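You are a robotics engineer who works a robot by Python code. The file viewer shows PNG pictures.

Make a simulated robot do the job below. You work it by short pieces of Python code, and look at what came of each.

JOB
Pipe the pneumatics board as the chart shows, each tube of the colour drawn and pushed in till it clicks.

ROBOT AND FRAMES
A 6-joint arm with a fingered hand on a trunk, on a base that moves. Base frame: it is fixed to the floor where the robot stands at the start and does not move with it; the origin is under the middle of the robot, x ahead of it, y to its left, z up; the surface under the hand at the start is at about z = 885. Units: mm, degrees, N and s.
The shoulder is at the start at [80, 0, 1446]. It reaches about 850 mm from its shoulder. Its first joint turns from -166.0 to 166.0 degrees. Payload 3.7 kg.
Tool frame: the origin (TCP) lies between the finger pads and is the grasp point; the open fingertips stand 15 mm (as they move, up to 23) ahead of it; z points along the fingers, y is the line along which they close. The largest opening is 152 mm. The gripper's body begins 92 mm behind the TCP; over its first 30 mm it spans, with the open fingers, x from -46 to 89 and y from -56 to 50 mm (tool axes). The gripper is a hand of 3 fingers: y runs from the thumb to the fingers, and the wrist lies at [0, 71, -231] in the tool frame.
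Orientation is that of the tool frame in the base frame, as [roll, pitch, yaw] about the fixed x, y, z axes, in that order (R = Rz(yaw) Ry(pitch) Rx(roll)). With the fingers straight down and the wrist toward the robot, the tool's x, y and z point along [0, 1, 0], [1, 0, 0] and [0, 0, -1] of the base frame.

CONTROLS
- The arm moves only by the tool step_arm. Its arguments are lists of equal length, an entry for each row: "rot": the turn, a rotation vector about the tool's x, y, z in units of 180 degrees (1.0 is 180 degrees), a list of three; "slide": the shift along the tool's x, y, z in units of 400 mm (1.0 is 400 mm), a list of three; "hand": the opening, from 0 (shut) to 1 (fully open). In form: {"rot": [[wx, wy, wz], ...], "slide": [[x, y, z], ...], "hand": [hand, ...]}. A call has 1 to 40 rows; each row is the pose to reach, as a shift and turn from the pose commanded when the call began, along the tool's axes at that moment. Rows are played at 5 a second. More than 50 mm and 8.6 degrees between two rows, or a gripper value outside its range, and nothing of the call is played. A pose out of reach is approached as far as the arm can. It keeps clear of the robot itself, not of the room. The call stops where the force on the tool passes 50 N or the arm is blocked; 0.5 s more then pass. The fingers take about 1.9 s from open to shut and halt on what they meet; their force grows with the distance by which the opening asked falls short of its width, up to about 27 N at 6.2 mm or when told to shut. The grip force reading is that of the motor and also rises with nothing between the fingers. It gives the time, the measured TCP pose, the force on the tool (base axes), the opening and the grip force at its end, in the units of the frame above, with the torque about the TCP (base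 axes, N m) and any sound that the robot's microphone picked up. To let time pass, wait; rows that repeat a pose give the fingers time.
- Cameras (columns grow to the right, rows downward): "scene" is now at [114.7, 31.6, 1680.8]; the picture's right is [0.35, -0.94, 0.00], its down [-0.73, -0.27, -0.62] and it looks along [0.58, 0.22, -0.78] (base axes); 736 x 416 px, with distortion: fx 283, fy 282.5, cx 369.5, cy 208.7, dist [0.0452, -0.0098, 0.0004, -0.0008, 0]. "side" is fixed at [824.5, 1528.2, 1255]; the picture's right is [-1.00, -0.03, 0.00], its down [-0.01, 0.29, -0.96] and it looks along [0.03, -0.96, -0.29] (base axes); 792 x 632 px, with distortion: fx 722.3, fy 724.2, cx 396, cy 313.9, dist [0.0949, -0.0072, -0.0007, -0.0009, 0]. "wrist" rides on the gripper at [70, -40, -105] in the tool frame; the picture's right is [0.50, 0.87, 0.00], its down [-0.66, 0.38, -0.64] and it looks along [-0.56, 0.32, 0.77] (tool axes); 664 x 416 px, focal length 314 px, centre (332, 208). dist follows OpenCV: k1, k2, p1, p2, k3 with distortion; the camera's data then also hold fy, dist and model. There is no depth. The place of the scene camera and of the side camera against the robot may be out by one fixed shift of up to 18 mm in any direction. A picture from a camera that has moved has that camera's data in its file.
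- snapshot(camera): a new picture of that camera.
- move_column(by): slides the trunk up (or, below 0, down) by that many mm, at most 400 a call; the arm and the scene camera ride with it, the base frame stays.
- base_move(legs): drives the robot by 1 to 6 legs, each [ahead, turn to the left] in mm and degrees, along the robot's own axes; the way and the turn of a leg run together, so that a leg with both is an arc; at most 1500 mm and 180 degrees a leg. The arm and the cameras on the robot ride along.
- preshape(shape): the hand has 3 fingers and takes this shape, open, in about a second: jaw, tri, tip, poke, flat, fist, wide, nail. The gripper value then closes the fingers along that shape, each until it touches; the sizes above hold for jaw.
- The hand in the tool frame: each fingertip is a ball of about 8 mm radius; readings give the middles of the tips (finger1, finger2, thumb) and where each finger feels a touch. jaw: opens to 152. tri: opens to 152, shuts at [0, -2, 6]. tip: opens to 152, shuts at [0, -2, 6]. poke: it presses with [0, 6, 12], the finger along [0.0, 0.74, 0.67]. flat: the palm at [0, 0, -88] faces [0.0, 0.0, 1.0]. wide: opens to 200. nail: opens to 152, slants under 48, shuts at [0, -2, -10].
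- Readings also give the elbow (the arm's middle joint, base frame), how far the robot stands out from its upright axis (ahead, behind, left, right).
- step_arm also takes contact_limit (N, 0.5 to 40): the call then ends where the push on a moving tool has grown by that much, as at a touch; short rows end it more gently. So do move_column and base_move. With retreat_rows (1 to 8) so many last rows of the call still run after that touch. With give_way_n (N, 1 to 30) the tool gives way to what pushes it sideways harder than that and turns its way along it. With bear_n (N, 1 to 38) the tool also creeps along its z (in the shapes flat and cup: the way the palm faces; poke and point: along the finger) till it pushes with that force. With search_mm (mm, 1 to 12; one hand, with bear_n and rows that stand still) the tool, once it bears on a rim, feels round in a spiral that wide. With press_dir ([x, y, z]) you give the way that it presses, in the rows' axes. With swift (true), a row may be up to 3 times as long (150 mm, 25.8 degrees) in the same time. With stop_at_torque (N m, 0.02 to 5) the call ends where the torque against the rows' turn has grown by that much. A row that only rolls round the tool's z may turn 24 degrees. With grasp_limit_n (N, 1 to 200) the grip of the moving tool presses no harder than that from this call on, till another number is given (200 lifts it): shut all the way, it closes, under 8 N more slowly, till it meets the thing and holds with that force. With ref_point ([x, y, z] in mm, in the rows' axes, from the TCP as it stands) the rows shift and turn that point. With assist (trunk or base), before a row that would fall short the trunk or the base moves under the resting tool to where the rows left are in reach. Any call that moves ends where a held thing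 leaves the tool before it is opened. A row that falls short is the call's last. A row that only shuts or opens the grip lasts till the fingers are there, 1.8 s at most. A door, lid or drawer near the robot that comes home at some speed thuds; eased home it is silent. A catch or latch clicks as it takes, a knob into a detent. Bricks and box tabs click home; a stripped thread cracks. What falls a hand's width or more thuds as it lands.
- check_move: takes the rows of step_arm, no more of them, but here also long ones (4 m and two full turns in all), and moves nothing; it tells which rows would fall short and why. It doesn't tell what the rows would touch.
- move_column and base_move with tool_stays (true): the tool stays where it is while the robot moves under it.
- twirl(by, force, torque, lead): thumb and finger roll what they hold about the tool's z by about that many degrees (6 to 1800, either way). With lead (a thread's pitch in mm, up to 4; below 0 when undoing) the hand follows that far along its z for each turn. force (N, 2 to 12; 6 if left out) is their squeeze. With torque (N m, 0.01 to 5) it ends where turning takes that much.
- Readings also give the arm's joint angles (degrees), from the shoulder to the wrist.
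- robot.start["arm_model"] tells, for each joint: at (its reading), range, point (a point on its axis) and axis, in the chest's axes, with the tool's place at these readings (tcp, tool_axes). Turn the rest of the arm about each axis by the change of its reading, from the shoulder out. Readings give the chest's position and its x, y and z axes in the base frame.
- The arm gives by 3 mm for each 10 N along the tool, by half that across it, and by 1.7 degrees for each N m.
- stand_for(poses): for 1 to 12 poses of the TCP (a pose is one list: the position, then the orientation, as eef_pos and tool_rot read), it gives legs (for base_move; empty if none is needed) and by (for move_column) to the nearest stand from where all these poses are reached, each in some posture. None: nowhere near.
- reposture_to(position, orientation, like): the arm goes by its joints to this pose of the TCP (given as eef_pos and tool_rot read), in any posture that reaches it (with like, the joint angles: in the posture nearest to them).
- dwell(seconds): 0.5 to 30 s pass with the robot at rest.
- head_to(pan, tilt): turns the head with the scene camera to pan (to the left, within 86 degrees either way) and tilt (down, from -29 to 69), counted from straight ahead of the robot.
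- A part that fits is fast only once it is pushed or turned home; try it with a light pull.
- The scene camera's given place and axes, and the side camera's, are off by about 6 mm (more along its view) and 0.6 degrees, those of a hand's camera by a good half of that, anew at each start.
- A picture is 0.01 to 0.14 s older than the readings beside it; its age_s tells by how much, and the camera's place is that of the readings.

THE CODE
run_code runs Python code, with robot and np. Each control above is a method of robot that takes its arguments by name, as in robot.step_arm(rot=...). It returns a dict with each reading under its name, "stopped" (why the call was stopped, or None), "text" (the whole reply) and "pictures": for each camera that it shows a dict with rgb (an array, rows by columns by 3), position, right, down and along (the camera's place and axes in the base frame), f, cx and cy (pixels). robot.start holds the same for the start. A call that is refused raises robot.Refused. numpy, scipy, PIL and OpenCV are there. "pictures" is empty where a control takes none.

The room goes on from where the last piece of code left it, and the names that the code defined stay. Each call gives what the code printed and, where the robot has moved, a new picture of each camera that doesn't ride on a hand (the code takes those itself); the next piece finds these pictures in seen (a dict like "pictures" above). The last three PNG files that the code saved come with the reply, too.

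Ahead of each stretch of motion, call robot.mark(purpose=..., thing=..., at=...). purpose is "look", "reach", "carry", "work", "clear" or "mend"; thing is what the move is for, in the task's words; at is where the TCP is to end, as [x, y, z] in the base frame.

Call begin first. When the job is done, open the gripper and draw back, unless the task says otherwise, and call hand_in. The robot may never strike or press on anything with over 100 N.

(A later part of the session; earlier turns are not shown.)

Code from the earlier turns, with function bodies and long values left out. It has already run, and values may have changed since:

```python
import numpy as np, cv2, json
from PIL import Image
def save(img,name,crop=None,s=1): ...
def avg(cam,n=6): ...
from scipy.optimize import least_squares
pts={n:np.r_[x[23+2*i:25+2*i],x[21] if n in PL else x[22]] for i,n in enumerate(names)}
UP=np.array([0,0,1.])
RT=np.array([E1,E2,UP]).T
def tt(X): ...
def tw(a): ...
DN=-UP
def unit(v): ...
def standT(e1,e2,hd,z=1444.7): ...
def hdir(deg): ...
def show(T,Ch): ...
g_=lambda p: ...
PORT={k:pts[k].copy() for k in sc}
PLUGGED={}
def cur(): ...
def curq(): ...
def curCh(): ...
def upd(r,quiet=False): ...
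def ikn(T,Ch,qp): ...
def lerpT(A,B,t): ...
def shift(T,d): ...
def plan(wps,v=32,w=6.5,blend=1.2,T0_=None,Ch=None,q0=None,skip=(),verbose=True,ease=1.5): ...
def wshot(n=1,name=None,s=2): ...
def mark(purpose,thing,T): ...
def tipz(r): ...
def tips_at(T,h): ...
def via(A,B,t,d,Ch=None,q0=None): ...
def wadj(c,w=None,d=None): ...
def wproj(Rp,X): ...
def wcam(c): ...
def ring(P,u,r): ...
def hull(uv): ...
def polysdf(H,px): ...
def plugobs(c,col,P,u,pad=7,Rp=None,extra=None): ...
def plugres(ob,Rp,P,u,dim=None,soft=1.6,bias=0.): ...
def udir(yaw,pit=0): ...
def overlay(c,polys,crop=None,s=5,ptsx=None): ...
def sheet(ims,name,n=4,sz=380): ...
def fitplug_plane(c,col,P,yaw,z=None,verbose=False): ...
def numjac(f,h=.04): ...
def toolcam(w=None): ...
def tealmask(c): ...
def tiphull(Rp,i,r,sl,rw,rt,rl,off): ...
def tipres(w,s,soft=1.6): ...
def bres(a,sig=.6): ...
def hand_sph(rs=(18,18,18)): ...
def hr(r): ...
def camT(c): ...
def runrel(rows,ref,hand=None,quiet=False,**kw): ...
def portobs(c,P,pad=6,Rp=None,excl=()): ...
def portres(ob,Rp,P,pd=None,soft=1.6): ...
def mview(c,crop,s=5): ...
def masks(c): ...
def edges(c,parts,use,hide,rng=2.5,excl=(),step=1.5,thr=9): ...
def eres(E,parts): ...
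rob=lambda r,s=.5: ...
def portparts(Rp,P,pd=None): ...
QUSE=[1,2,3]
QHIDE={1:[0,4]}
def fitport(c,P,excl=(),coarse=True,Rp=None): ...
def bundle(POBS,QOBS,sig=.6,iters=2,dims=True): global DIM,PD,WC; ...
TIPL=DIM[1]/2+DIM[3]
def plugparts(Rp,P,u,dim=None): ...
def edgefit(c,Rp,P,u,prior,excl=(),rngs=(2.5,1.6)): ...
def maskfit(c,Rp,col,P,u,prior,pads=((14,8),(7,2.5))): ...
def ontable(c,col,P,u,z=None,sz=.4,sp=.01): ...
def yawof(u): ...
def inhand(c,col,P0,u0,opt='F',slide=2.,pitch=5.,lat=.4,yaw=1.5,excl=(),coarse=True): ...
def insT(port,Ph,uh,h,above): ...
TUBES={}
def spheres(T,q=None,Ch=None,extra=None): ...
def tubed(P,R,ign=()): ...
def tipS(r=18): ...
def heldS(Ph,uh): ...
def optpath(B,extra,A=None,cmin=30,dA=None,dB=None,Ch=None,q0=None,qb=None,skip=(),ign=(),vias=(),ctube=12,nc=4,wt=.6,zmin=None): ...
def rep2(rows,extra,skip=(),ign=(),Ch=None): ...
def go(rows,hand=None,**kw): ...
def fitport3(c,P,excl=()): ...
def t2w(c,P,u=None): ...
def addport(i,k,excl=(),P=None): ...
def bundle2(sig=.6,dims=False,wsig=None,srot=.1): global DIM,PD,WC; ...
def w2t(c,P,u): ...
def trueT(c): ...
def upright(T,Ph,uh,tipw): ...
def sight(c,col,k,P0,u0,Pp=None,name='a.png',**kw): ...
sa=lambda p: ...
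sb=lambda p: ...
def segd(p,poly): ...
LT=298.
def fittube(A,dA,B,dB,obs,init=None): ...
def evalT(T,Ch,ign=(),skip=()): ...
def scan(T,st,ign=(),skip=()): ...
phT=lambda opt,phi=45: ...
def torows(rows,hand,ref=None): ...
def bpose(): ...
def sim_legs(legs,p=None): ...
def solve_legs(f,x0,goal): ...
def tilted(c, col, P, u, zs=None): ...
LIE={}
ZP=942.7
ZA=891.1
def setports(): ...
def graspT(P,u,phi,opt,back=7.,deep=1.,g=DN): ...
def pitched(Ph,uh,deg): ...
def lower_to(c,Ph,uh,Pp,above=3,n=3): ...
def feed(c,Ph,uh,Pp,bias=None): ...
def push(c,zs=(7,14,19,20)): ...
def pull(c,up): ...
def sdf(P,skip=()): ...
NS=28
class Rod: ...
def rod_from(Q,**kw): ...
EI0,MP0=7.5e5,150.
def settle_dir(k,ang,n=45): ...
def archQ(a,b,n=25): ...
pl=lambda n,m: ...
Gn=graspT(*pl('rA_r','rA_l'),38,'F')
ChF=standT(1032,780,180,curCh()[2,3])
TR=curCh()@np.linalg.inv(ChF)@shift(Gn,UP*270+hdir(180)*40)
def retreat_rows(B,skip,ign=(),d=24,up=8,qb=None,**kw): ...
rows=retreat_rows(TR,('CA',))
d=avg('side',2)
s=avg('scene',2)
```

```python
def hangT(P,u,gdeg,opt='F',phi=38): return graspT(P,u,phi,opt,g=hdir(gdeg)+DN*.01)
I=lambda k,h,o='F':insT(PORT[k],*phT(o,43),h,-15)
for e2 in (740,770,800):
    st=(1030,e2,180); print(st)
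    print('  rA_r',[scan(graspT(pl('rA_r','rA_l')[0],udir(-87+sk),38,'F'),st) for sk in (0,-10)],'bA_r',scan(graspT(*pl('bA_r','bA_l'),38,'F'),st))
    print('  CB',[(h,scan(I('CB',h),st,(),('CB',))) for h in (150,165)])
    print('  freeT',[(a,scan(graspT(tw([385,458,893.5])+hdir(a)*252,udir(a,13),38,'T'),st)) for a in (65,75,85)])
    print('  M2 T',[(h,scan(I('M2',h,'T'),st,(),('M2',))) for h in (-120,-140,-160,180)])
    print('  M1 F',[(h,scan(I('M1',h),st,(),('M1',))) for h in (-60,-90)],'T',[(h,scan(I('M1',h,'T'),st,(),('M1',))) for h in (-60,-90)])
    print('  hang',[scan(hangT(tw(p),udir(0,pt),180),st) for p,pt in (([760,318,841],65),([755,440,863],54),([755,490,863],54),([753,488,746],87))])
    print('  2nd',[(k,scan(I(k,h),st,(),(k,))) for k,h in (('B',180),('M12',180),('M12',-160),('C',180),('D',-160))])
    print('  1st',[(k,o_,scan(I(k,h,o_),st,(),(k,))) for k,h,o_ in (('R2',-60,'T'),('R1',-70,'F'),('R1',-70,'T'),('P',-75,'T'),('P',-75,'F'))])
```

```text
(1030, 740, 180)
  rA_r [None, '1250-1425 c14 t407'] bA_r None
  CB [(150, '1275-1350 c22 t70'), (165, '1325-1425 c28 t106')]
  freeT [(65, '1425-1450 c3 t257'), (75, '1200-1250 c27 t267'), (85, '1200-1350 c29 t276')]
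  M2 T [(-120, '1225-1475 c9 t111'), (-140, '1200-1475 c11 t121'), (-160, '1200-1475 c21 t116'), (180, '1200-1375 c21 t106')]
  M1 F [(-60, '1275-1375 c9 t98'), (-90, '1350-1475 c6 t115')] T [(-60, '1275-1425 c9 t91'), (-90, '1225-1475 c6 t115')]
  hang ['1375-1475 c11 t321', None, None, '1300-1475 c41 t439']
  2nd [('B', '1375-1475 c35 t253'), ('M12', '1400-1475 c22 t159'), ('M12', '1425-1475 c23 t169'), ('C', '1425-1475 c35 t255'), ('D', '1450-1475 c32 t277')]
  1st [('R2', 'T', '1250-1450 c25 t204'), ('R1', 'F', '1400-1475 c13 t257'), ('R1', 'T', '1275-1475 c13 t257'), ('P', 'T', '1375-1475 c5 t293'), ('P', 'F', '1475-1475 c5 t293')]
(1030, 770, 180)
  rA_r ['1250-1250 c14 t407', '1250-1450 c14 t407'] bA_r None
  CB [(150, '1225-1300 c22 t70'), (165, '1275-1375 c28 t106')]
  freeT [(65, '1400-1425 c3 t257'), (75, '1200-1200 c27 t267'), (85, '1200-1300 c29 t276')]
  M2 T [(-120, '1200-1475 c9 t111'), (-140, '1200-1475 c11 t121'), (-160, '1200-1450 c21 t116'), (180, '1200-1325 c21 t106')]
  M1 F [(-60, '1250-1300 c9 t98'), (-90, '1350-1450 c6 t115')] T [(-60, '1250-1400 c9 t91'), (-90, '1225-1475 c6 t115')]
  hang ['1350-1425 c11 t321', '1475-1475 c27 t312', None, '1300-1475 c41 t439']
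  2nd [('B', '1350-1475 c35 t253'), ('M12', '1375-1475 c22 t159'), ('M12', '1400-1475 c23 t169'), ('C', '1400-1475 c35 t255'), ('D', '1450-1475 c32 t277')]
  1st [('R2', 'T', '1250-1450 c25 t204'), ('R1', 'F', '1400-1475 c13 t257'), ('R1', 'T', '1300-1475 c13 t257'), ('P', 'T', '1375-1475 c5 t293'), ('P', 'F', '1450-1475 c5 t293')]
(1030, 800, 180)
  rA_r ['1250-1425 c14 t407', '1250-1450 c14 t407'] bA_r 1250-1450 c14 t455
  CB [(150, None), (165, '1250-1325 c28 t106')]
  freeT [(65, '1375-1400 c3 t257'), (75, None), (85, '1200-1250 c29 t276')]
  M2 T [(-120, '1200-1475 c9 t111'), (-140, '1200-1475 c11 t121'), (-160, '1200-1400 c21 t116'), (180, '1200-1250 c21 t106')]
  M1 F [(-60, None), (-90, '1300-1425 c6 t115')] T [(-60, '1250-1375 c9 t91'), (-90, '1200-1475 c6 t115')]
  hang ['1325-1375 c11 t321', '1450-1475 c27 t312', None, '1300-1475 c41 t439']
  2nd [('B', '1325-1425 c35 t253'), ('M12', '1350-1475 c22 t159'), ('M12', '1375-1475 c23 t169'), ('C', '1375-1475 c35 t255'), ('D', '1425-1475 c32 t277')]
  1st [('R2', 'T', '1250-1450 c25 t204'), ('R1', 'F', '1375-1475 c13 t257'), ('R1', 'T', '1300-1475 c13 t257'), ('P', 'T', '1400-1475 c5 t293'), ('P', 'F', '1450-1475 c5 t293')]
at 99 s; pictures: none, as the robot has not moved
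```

```python
mark('reach','second red tube, first plug',Gn)
h0=bpose()[2]
legs=solve_legs(lambda a:[[a[0],-h0],[a[1],0],[730,90]],[-290,550],[1225,-5,90]); print(legs,sim_legs(legs)[19::20])
S_=sim_legs(legs); print('corner dist',np.hypot(np.maximum(S_[:,0]-740,0),np.minimum(S_[:,1],0)).round()[::4])
upd(robot.base_move(legs=legs)); print(bpose())
```

```text
[[-282.6, -90.5], [556.2, 0.0], [730.0, 90.0]] [[ 203.9 -469.9   -0. ]
 [ 760.1 -469.9   -0. ]
 [1225.    -5.    90. ]]
corner dist [303. 358. 406. 443. 465. 470. 470. 470. 470. 470. 472. 477. 482. 485. 486.]
t 110.2 stop: None | tbl [1110.9  489.2 1174.7] F [0.  0.7 0. ] open 24.3 grip 0.0 q [  14   36   90  102 -103  128] zc 1392.6
    fingertips: [[17.5, 10.1, 5.2], [-17.4, 9.8, 6.2], [-0.5, -20.7, 6.6]]
    cut short: leg 1, 3
[1220.5  -24.9   89.8]
at 110 s; pictures: scene, side
```

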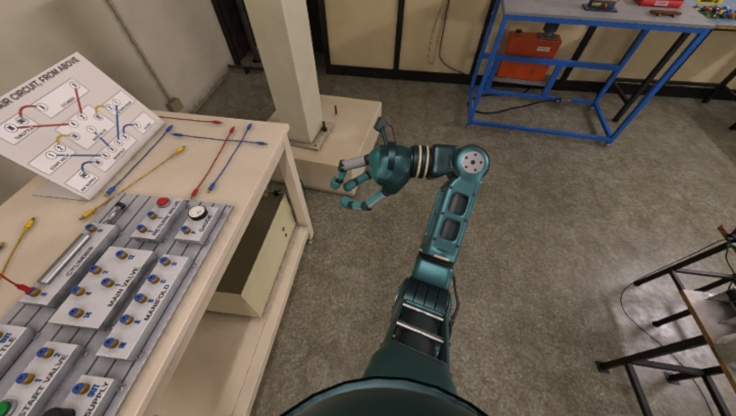

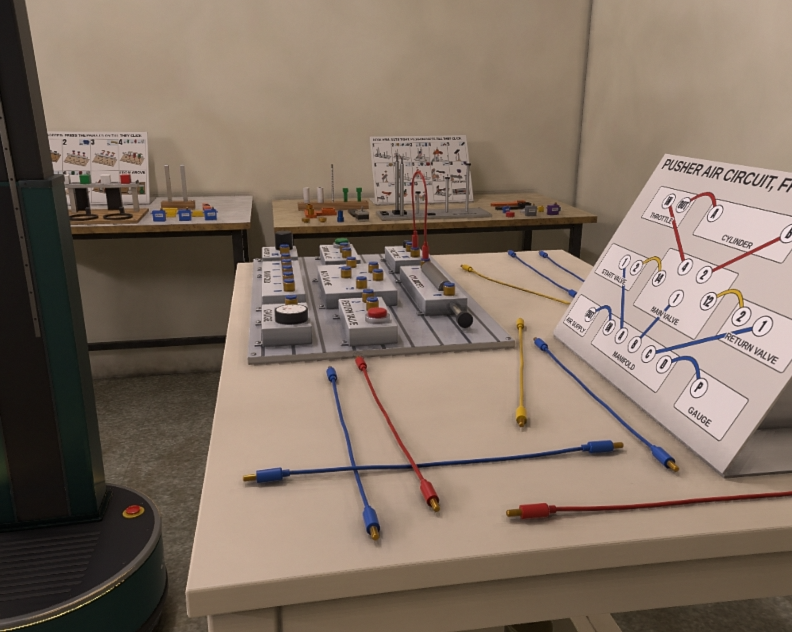

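```python
h0=bpose()[2]
legs=solve_legs(lambda a:[[a[0],0],[a[1],180-h0]],[600,280],[1040,762,180]); print(legs)
upd(robot.base_move(legs=legs)); print(bpose())
c=wshot(2,'a.png')
```

```text
[[603.7, 0.0], [287.4, 90.2]]
t 117.9 stop: None | tbl [ 531.9  667.5 1175. ] F [-0.3 -0.3 -0.7] open 24.3 grip 0.1 q [  14   36   90  102 -103  128] zc 1393.7
    fingertips: [[17.5, 10.1, 5.2], [-17.4, 9.8, 6.2], [-0.5, -20.7, 6.6]]
    cut short: leg 2
[1042.3  776.2 -180.5]
wrist picture 26
at 118 s; pictures: scene, side, a.png
```

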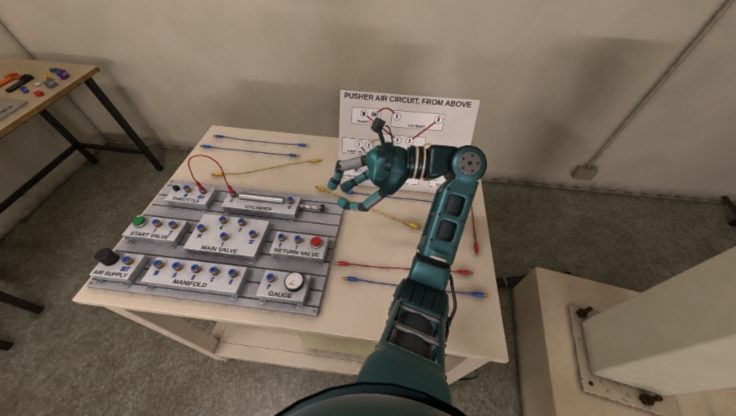

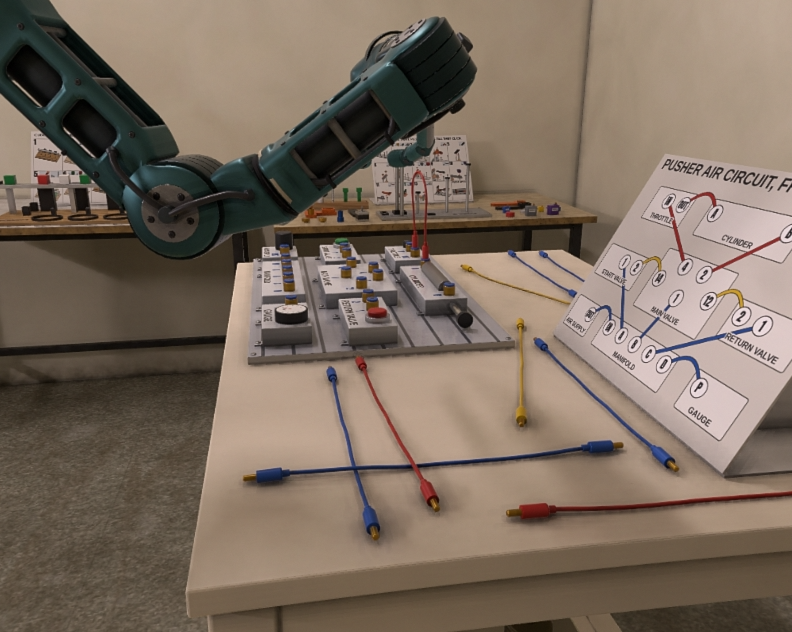

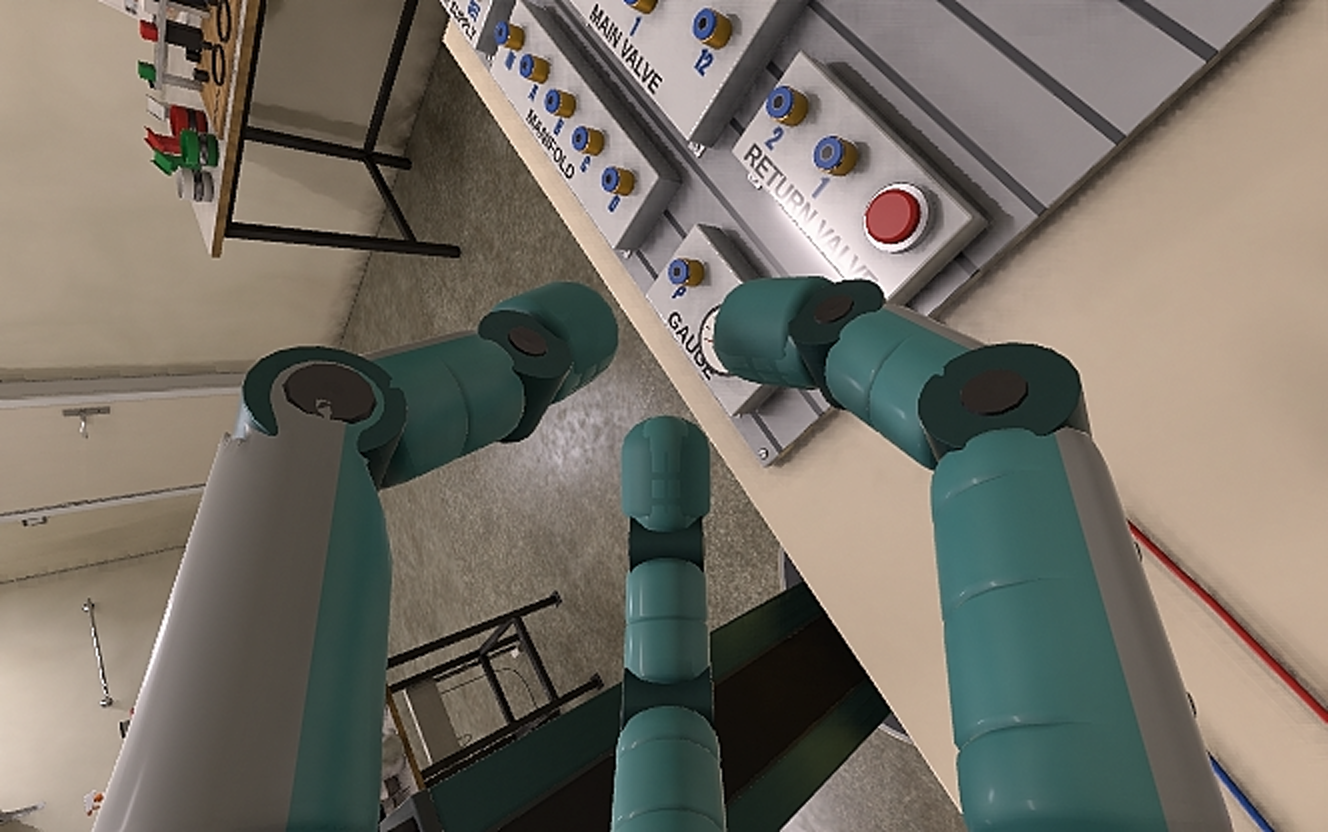

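```python
for k in ('R1','R2','M12','P','D','C','B','A','IN'): addport(26,k)
for k in ('M4','M14','M1','B','A','IN'): addport(20,k)
bundle2(dims=False,wsig=np.array([2.5,2.5,2.5,.4,.4,.4])); setports()
def mystand(): a=tt(curCh()[:3,3]); return (a[0],a[1],bpose()[2])
st=mystand(); print(st)
print('  rA_r',[scan(graspT(pl('rA_r','rA_l')[0],udir(-87+sk),38,'F'),st) for sk in (0,-5,-10)])
print('  CB',[(h,scan(I('CB',h),st,(),('CB',))) for h in (150,160,170,180)])
print('  freeT',[(a,scan(graspT(tw([385,458,893.5])+hdir(a)*252,udir(a,13),38,'T'),st)) for a in (70,80,90,100,110)])
print('  M2 T',[(h,scan(I('M2',h,'T'),st,(),('M2',))) for h in (-120,-140,-160,180)])
s=avg('scene',3); save(s['rgb'],'a.png',(325,80,505,310),5)
```

```text
cost 245 WC [-0.03, -2.61, 1.44, 0.35, 0.07, -0.45] sd [0.28, 0.34, 0.37, 0.06, 0.06, 0.07] DIM [5.94, 23.4, 2.77, 12.93, 3.43, 7.23, 1.95] PD [8.48, 3.02, 9.41, 15.02, 3.29] zp 891.0 zq 942.7
{'A': [640.9, 241.3], 'B': [641.3, 290.4], 'C': [641.4, 339.6], 'CA': [386.0, 276.7], 'D': [641.9, 388.4], 'IN': [640.7, 192.2], 'M1': [539.5, 317.9], 'M12': [521.9, 393.4], 'M14': [520.9, 242.8], 'M2': [486.6, 346.3], 'M4': [486.1, 290.1], 'P': [642.5, 487.3], 'R1': [522.6, 523.2], 'R2': [522.4, 476.2], 'S1': [520.3, 112.7], 'SUP': [639.5, 108.9], 'TI': [384.9, 128.7], 'TO': [385.3, 178.6]}
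{0: [-0.3, 0.4, 0.4, 0.0, -0.0, 0.0], 1: [-0.0, -0.2, -0.5, -0.1, -0.1, 0.0], 2: [-0.4, -0.0, 0.5, -0.0, 0.0, -0.0], 3: [0.1, 0.0, 0.7, 0.0, 0.1, 0.0], 4: [0.5, 0.2, -0.2, -0.0, -0.0, -0.0], 5: [0.2, -0.4, -0.2, -0.0, 0.0, -0.0], 7: [1.0, 0.3, -0.0, 0.0, 0.0, 0.0], 8: [-0.5, 0.1, 0.2, 0.0, -0.0, -0.1], 15: [0.0, -0.2, -0.1, -0.0, -0.1, 0.1], 16: [-0.3, 0.1, -0.2, -0.0, 0.0, 0.0], 20: [0.4, 0.0, 0.1, 0.1, -0.1, 0.0], 26: [-0.1, 0.1, 0.1, -0.0, 0.0, -0.0]}
(np.float64(1045.6165585027247), np.float64(777.692145842932), np.float64(-180.5))
  rA_r ['1225-1400 c14 t407', '1250-1425 c14 t407', '1250-1425 c14 t407']
  CB [(150, None), (160, '1225-1300 c24 t93'), (170, '1250-1350 c31 t118'), (180, '1300-1375 c33 t129')]
  freeT [(70, None), (80, '1200-1225 c29 t272'), (90, '1200-1325 c29 t279'), (100, '1200-1275 c29 t284'), (110, '1200-1200 c27 t287')]
  M2 T [(-120, '1200-1475 c9 t111'), (-140, '1200-1475 c11 t120'), (-160, '1200-1425 c21 t116'), (180, '1200-1300 c21 t106')]
at 118 s; pictures: a.png
```

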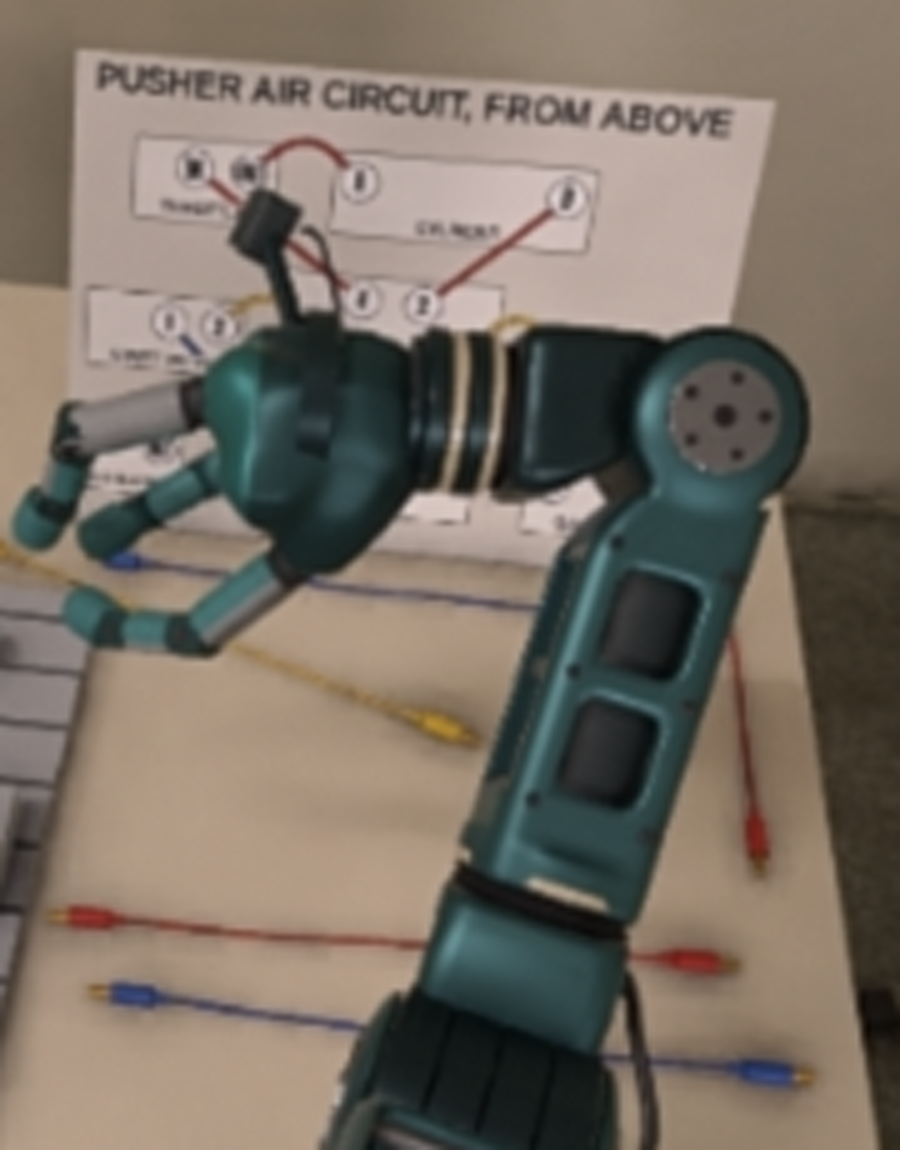

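```python
LIE['rA_r']=(np.r_[pts['rA_r'][:2],ZA],udir(-86.5))
G=graspT(*LIE['rA_r'],38,'F',deep=0); PRE=shift(G,UP*22)
mark('reach','second red tube, first plug',G)
upd(robot.move_column(by=-100))
rows=plan([PRE],blend=1.2,v=30); rep2(rows,tipS(20)); go(rows,hr(20))
c=wshot(2); LIE['rA_r']=ontable(c,'r',*LIE['rA_r'])
Image.fromarray(overlay(c,plugparts(wadj(c),*LIE['rA_r']),(200,50,480,330),3)).save('a.png')
```

```text
t 119.7 stop: None | tbl [ 532.5  668.  1075.9] F [-0.5 -0.2 -0.7] open 24.3 grip 0.0 q [  14   36   90  102 -103  128] zc 1293.6
    fingertips: [[17.5, 10.1, 5.2], [-17.4, 9.8, 6.2], [-0.5, -20.7, 6.6]]
rows 8 min margin 7@7 min clear 26@7 max dq 6 max step [33.   0.1] end q [  15   24   77   96 -108  102]
 path [[533, 668, 1074], [535, 668, 1059], [540, 667, 1032], [545, 666, 1002], [551, 666, 969], [555, 665, 942], [558, 665, 928], [558, 665, 926]]
 clear [133, 121, 99, 80, 64, 37, 22, 20]
t 122.0 stop: None | tbl [558.4 665.1 923.6] F [-0.7  0.2 -0.5] open 24.3 grip 0.0 q [  14   24   77   96 -108  102] zc 1293.6
    fingertips: [[17.5, 10.1, 5.2], [-17.4, 9.8, 6.2], [-0.5, -20.7, 6.6]]
    joints allow a turn about the tool's z of: [70.0, -10.0]
wrist picture 27
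plug at [556.7 654.8 891. ] yaw -86.9 pitch 0.2 err 0.12 n 80
at 122 s; pictures: scene, side, a.png
```

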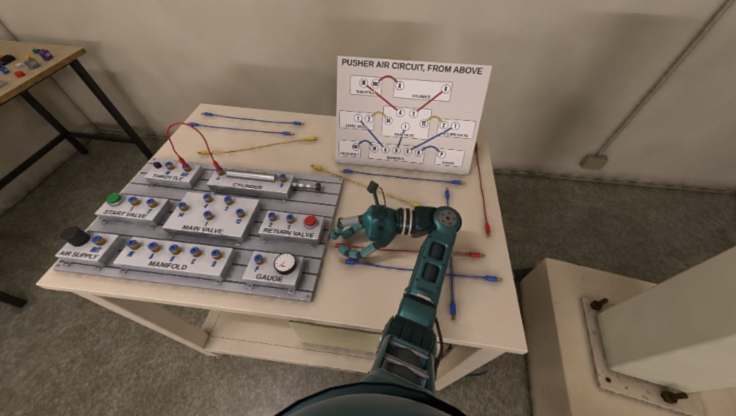

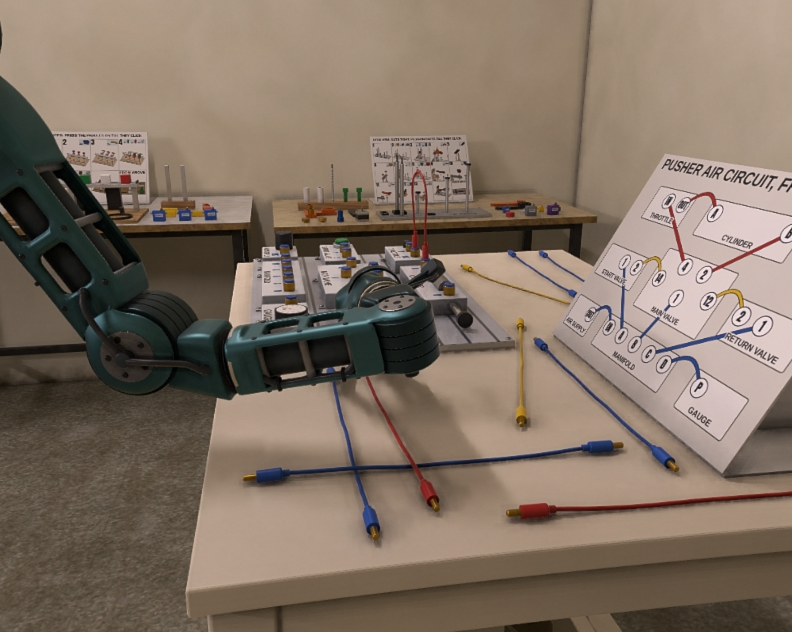

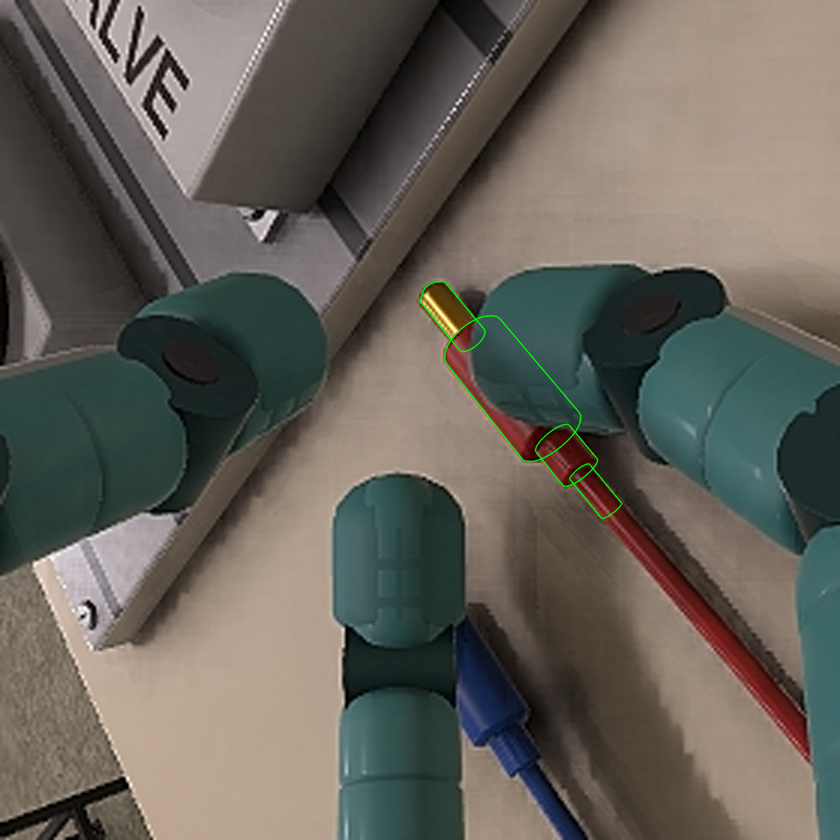

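```python
def grasp_flat(c,P,u,phi,opt,col,skew=0):
    uu=udir(yawof(u)+skew); G=graspT(P-u*7+uu*7,uu,phi,opt,deep=0); Tc=trueT(c); A_=shift(G,UP*6)
    rows=[lerpT(Tc,A_,t) for t in (.3,.75,1)]+[shift(G,UP*z) for z in (3,1.6,0,-1.3,-1.3,-1.3)]
    r=runrel(rows,Tc,[hr(20)]*4+[hr(18),hr(15.5),hr(12),0,0])
    c2=wshot(2); P0,u0=w2t(c2,P,u); print('expected',P0,np.round(u0,3).tolist())
    Ph,uh=inhand(c2,col,P0,u0,pitch=6,yaw=4+abs(skew),lat=1.,slide=2)
    Image.fromarray(np.concatenate([overlay(c2,[],(260,110,410,260),5),overlay(c2,plugparts(toolcam(),Ph,uh),(260,110,410,260),5)],1)).save('a.png')
    return c2,Ph,uh
c,Ph,uh=grasp_flat(c,*LIE['rA_r'],39,'F','r')
```

```text
t 125.4 stop: None | tbl [558.  666.2 903.8] F [ 0.1 -0.2  0.6] open 13.7 grip 27.5 q [  14   24   74   93 -108   98] zc 1293.6
    mean force: [-0.37, 0.24, 0.64]
    fingertips: [[10.4, 6.1, 4.1], [-10.6, 6.2, 4.1], [-0.1, -0.7, -1.6]]
    touch: [[4.5, 6.3, 7.1], [-5.2, 7.3, 6.9], -]
    joints allow a turn about the tool's z of: [70.0, -10.0]
wrist picture 28
expected [ 2.8  1.6 16.8] [0.002, -0.629, 0.777]
in hand P [ 1.   1.4 16.4] u [-0.044, -0.619, 0.784] phi 38.3 tip [ -0.1 -13.8  35.7] err 0.07 n 48 [0.3 0.2 0.6 0.8 0.7]
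at 125 s; pictures: scene, side, a.png
```

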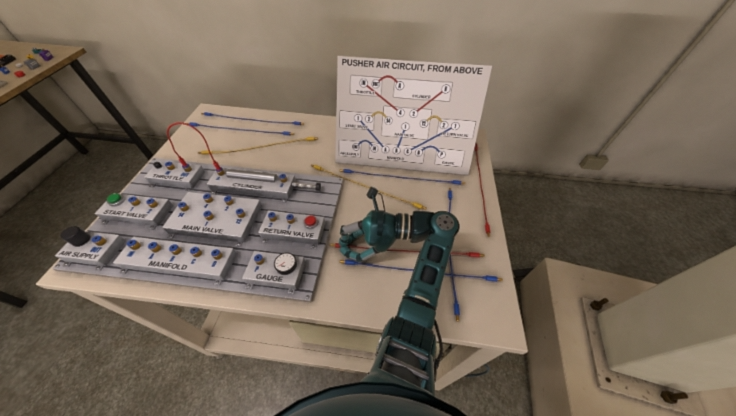

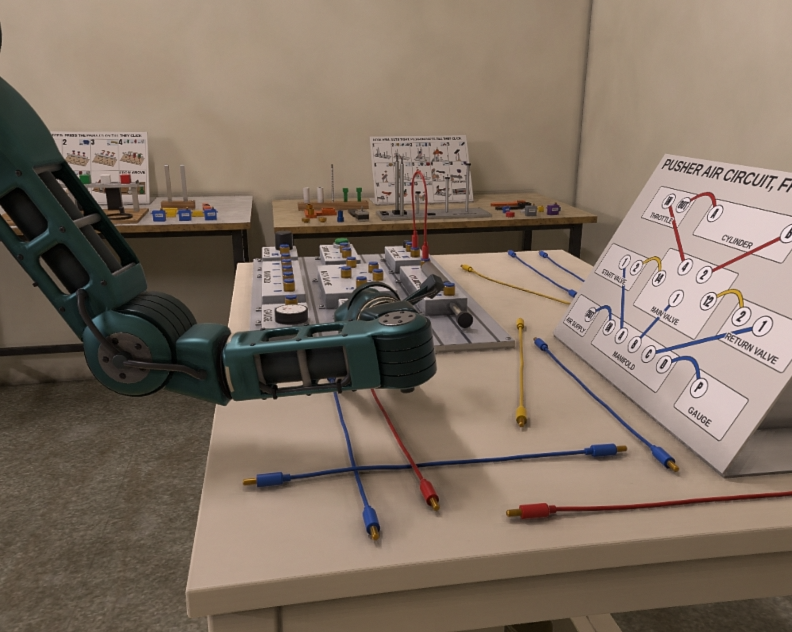

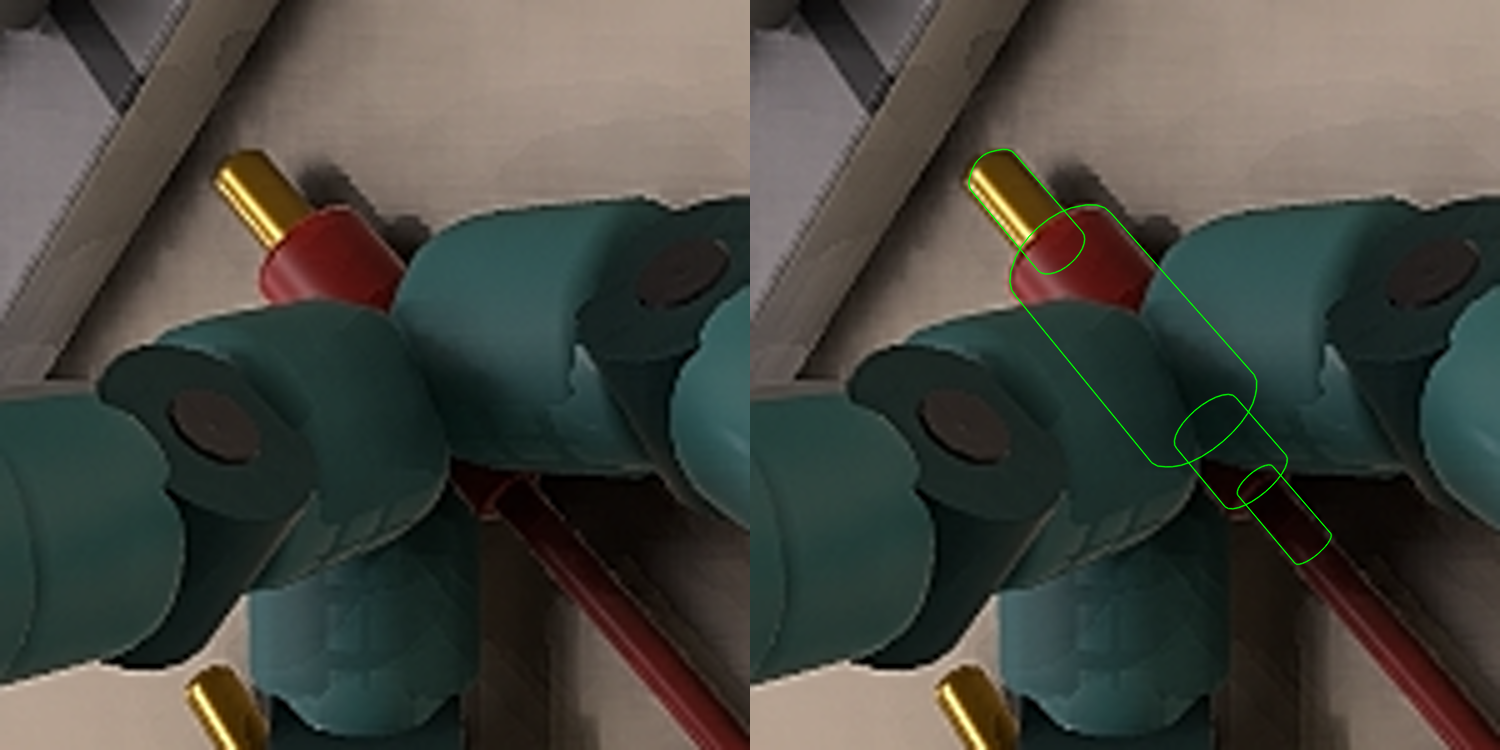

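```python
def relief(T,Ph,uh): return T[:3]@np.r_[Ph-uh*19,1],-(T[:3,:3]@uh)
def simcarry(R_,rows,Ph,uh,T0_=None,sub=3,skip=(),ign=(),trace=False):
    Tp=cur() if T0_ is None else T0_; L=[v for k,v in TUBES.items() if k not in ign]; ob=np.concatenate(L) if L else None; tr=[]
    for T in rows:
        for t in np.arange(1,sub+1)/sub:
            Tt=lerpT(Tp,T,t); R_.step(*relief(Tt,Ph,uh),skip=skip,obst=ob,hand=spheres(Tt),it=9)
        Tp=T; tr.append(R_.X.copy())
    for i in range(6): R_.step(*relief(Tp,Ph,uh),skip=skip,obst=ob,hand=spheres(Tp))
    if trace: print(' free end',[tt(X[NS+2]).round().astype(int).tolist() for X in tr[::max(1,len(tr)//10)]])
    R_.tr=tr; return R_
def rod_line(A,Pf):
    return rod_from(np.linspace(A,Pf+unit(A-Pf)*19,30)-np.r_[0,0,1]*np.r_[0,2,[3.5]*26,2,0][:,None],EI=EI0,mp=MP0)
X_=heldS(Ph,uh); H=insT(PORT['CB'],*pitched(Ph,uh,4),163,10); A_=shift(cur(),UP*14)
CAND={}
for nm,vs in (('a',()),('b',((.45,tw([375,640,975])),)),('c',((.4,tw([350,690,975])),(.7,tw([335,540,995]))))):
    wps=optpath(H,X_,A=A_,dA=UP,dB=DN,skip=('CB',),cmin=25,vias=vs); rows=[shift(cur(),UP*2.5),shift(cur(),UP*7)]+plan([A_]+wps,T0_=shift(cur(),UP*7),skip=('CB',),blend=.8); rep2(rows,X_,('CB',))
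    R_=simcarry(rod_line(relief(cur(),Ph,uh)[0],np.r_[pts['rA_l'][:2],ZA]),rows+[shift(H,DN*23)],Ph,uh,skip=('CB',),trace=True); print(nm,R_.txt()); CAND[nm]=rows
```

```text
rows 19 min margin 7@8 min clear 16@0 max dq 6 max step [26.5  7.1] end q [ -37   63   43    0 -102   57]
 path [[558, 666, 906], [550, 667, 927], [488, 652, 946], [442, 599, 962], [418, 534, 978], [403, 479, 993], [398, 458, 992]]
 clear [3, 8, 12, 23, 28, 27, 23, 27, 30, 34, 31, 25, 23, 24, 27, 31, 30, 27, 25, 25, 25]
 free end [[539, 1001, 891], [538, 1001, 891], [541, 999, 891], [541, 978, 891], [528, 936, 891], [507, 883, 891], [486, 831, 891], [468, 782, 891], [456, 747, 891], [452, 729, 891], [452, 724, 891]]
a [451. 713. 893.] yaw 86 pitch 12 top 1009
rows 20 min margin 7@0 min clear 16@0 max dq 6 max step [33.5  7.1] end q [ -37   63   43    0 -102   57]
 path [[558, 666, 906], [541, 667, 929], [449, 666, 953], [381, 637, 974], [359, 579, 987], [371, 512, 996], [395, 464, 996], [398, 458, 988]]
 clear [3, 8, 13, 25, 31, 37, 41, 45, 47, 49, 46, 39, 37, 38, 37, 36, 35, 35, 30, 26, 25, 25]
 free end [[539, 1001, 891], [538, 1001, 891], [543, 999, 891], [542, 981, 891], [526, 946, 891], [499, 903, 891], [474, 861, 891], [451, 817, 891], [436, 774, 891], [429, 742, 891], [428, 730, 891], [428, 728, 891]]
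b [428. 717. 893.] yaw 91 pitch 12 top 1009
rows 22 min margin 7@0 min clear 16@0 max dq 6 max step [35.   7.1] end q [ -37   63   43    0 -102   57]
 path [[558, 666, 906], [539, 670, 929], [448, 690, 949], [362, 686, 972], [325, 631, 987], [333, 555, 994], [369, 489, 997], [397, 458, 992]]
 clear [3, 8, 13, 25, 31, 36, 41, 47, 54, 60, 64, 62, 62, 64, 64, 63, 55, 44, 36, 36, 29, 26, 25, 25]
 free end [[539, 1001, 891], [538, 1001, 891], [537, 1002, 891], [547, 1001, 891], [539, 978, 891], [510, 940, 891], [478, 899, 891], [450, 857, 891], [430, 814, 891], [417, 772, 891], [412, 742, 891], [412, 731, 891], [413, 730, 891]]
c [414. 719. 893.] yaw 95 pitch 13 top 1009
at 125 s; pictures: none, as the robot has not moved
```

```python
def fitport_z(c,P,excl=(),coarse=True,sz=.7):
    P,e=fitport(c,P,excl,coarse); Rp=wadj(c)
    for rng in (1.8,1.4):
        E=edges(c,portparts(Rp,P),QUSE,QHIDE,rng,excl); f=lambda a:np.r_[rob(eres(E,portparts(Rp,P+a)))*.5,(P[2]+a[2]-ZP)/sz]
        o=least_squares(f,np.zeros(3),jac=numjac(f,.02),max_nfev=20); P=P+o.x
    return P,np.median(np.abs(eres(E,portparts(Rp,P)))),sum(len(p) for i,p in E)
def sight(c,col,k,P0,u0,Pp=None,name='a.png',**kw):
    Ph,uh=inhand(c,col,P0,u0,**kw); ex=plugparts(toolcam(),Ph,uh)
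    Pp,e,n=fitport_z(c,PORT[k] if Pp is None else np.r_[Pp[:2],ZP],ex[:3],coarse=Pp is None)
    tip,uw=t2w(c,Ph+uh*TIPL,uh); print('port',tt(Pp),'map',tt(PORT[k]),'err %.2f n %d'%(e,n),'| tip-port',(tip-Pp)@RT,'tilt',np.degrees(uw@RT)[:2])
    if name:
        pl_=portparts(wadj(c),Pp); m=np.concatenate(ex[:3]+pl_[:2]).mean(0).astype(int); cr=(m[0]-65,m[1]-65,m[0]+65,m[1]+65)
        Image.fromarray(np.concatenate([overlay(c,[],cr,5),overlay(c,ex[:3]+pl_[1:4],cr,5)],1)).save(name)
    return Ph,uh,Pp
mark('carry','second red tube, first plug to cylinder B',H)
r=go(CAND['a'],0); c=wshot(2,'b.png',1.5)
Ph2,uh2,Pp=sight(c,'r','CB',Ph,uh,pitch=12,yaw=4,lat=.7)
```

```text
t 130.0 stop: None | tbl [397.2 458.1 988.3] F [ 0.8 -0.2 -0.7] open 13.6 grip 26.7 q [ -37   63   42    0 -102   56] zc 1293.6
    fingertips: [[10.4, 6.1, 4.1], [-10.6, 6.2, 4.1], [-0.1, -0.7, -1.6]]
    touch: [[4.8, 6.8, 7.6], [-3.9, 7.0, 7.8], -]
    joints allow a turn about the tool's z of: [120.0, -20.0]
wrist picture 29
in hand P [ 0.6  1.1 15.8] u [-0.008, -0.698, 0.716] phi 44.3 tip [  0.4 -16.1  33.5] err 0.19 n 54 [0.3 0.2 0.5 0.8 0.7]
port [386.5 461.7 943.2] map [386.9 460.1 942.7] err 0.19 n 126 | tip-port [ 0.1 -2.5  9.9] tilt [ 1.2 -2.9]
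at 130 s; pictures: scene, side, b.png, a.png
```

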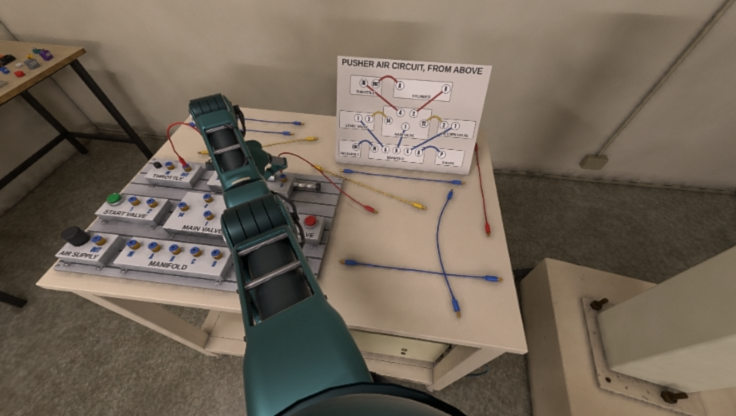

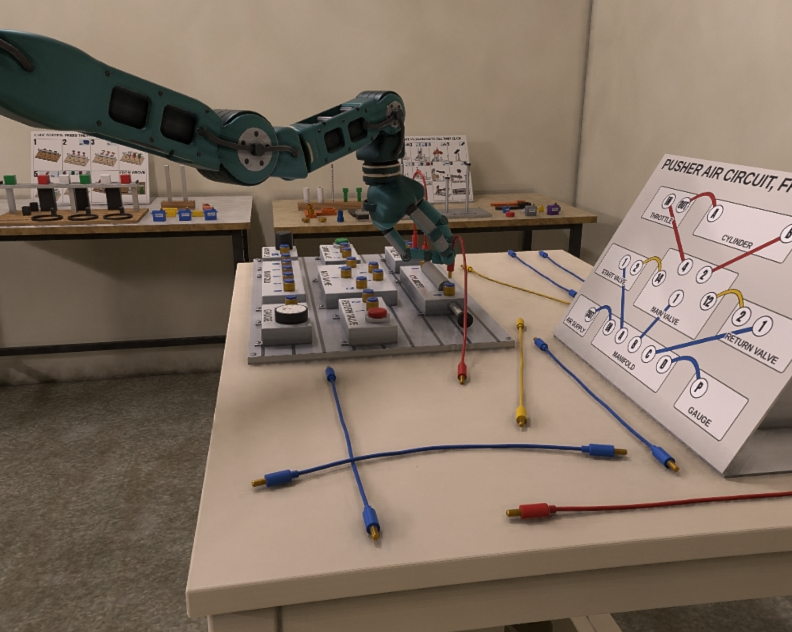

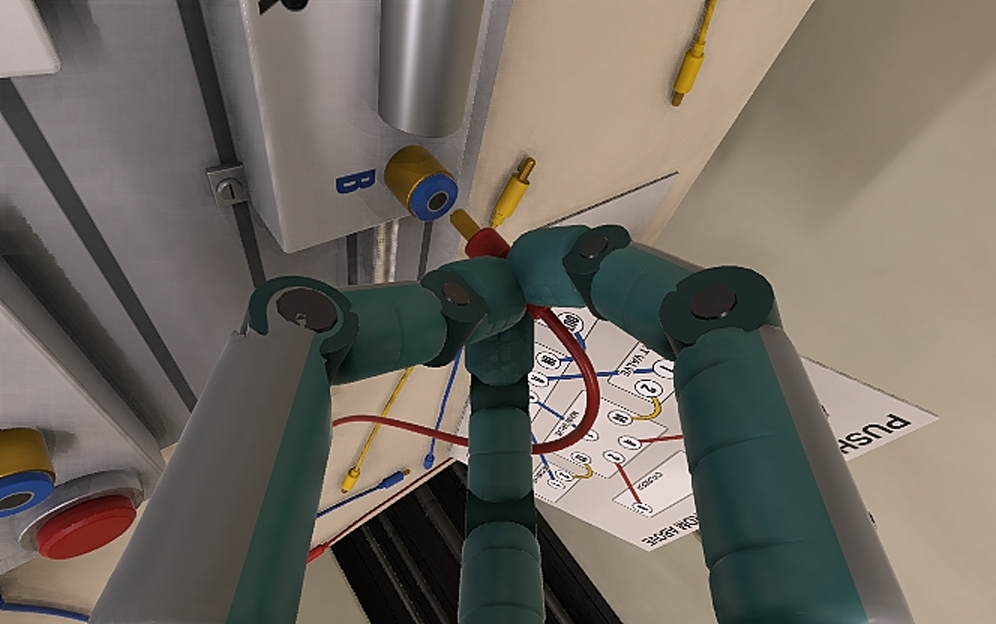

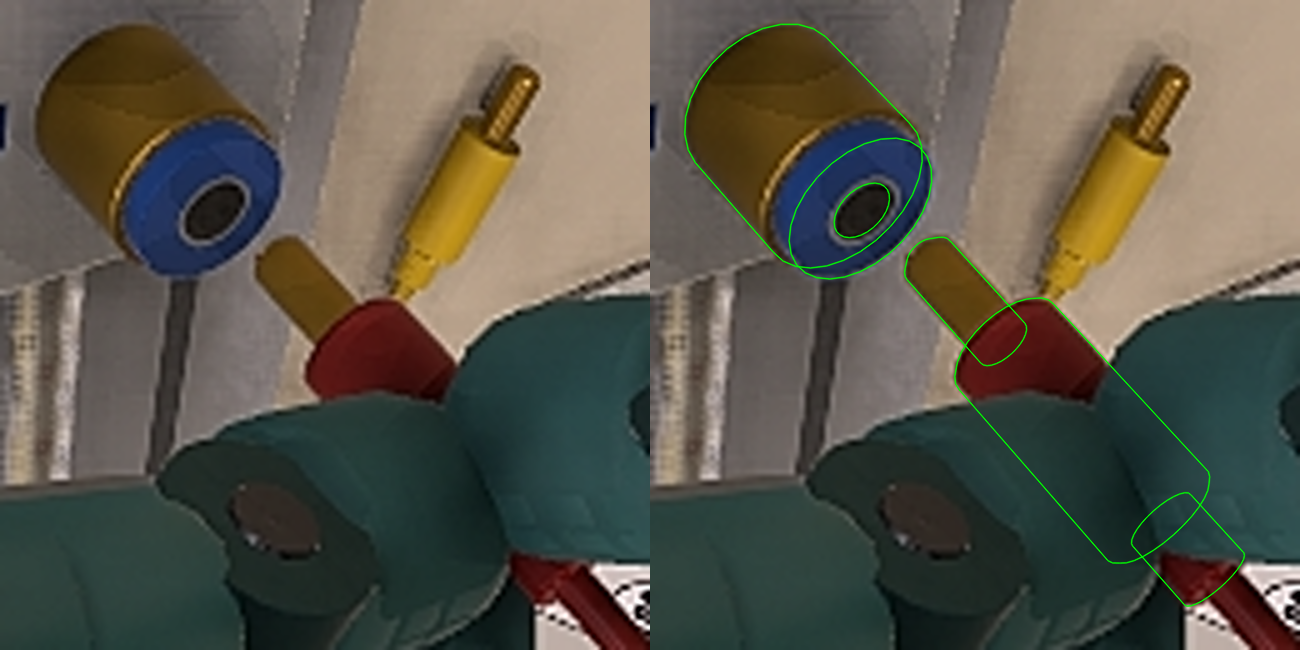

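```python
Ph,uh=Ph2,uh2
def feed(c,Ph,uh,Pp):
    Tc=trueT(c); tip,uw=t2w(c,Ph+uh*TIPL,uh); z0=tip[2]-Pp[2]
    view=Pp-wadj(c)[1]; view[2]=0; tgt=Pp-unit(view)*.2
    B=upright(Tc,Ph,uh,np.r_[tgt[:2],tip[2]])
    rows=[lerpT(Tc,shift(B,DN*z0*.3),.6),shift(B,DN*z0*.5),shift(B,DN*z0*.8)]+[shift(B,DN*(z0+z)) for z in (1,4,7,9.5,12,14)]
    r=runrel(rows,Tc,0,contact_limit=5.5)
    c2=wshot(1); dep=Tc[2,3]-trueT(c2)[2,3]-z0+(B[2,3]-Tc[2,3]); print('stem depth about %.1f'%dep); return c2,dep
def seat(c,Ph,uh,Pp,k,col,thing):
    mark('work',thing,Pp+UP*18)
    c,dep=feed(c,Ph,uh,Pp); ims=[overlay(c,[],(250,90,400,240),3)]; ok=False
    if 4<dep<9:
        z0=trueT(c)[2,3]; c,r=push(c,(7,14,19,20)); ims.append(overlay(c,[],(250,90,400,240),3))
        if 'snap' in r['text'] or 'click' in r['text']:
            defl=20-(z0-trueT(c)[2,3]); c,r=pull(c,defl+4); ims.append(overlay(c,[],(250,90,400,240),3)); ok=True; PLUGGED[k]=col
    Image.fromarray(np.concatenate(ims,1)).save('b.png'); return c,ok
c,ok=seat(c,Ph,uh,Pp,'CB','r','second red tube, push into cylinder B')
```

```text
t 132.3 stop: stopped in row 9: the force on the tool changed by as much as was asked; the commanded pose now lies on the row's line, as far along as the tool got | tbl [398.6 457.1 970.7] F [ 0.3  1.  -0.1] open 13.7 grip 27.1 q [-38  63  37  -3 -98  57] zc 1293.6
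    fingertips: [[10.4, 6.1, 4.1], [-10.6, 6.2, 4.1], [0.6, 0.0, -1.1]]
    touch: [[5.5, 6.3, 7.4], [-5.0, 6.9, 8.1], -]
    joints allow a turn about the tool's z of: [120.0, -10.0]
    stopped in row 9: the force on the tool changed by as much as was asked; the commanded pose now lies on the row's line, as far along as the tool got
wrist picture 30
stem depth about 8.3
t 133.3 stop: None | tbl [397.4 458.1 963.6] F [ 1.2  0.6 15.5] open 14.0 grip 27.1 q [-38  63  35  -4 -95  58] zc 1292.6
    fingertips: [[10.0, 5.9, 3.4], [-9.9, 6.4, 3.7], [0.6, 0.0, -1.1]]
    touch: [[4.9, 6.9, 6.9], [-5.3, 6.9, 8.5], -]
    joints allow a turn about the tool's z of: [110.0, -10.0]
    heard: snap
wrist picture 31
moved [ 0.7 -1.1 -6.4]
t 134.2 stop: None | tbl [397.2 456.9 965.5] F [ 2.8 -0.4 -5.2] open 13.9 grip 27.3 q [-38  63  36  -3 -97  57] zc 1293.0
    fingertips: [[10.0, 5.9, 3.4], [-9.7, 5.8, 4.5], [0.6, 0.0, -1.1]]
    touch: [[5.4, 6.9, 8.4], [-5.1, 6.7, 7.9], -]
    joints allow a turn about the tool's z of: [120.0, -10.0]
wrist picture 32
moved [-1.3  1.3  0.7]
at 134 s; pictures: scene, side, b.png
```

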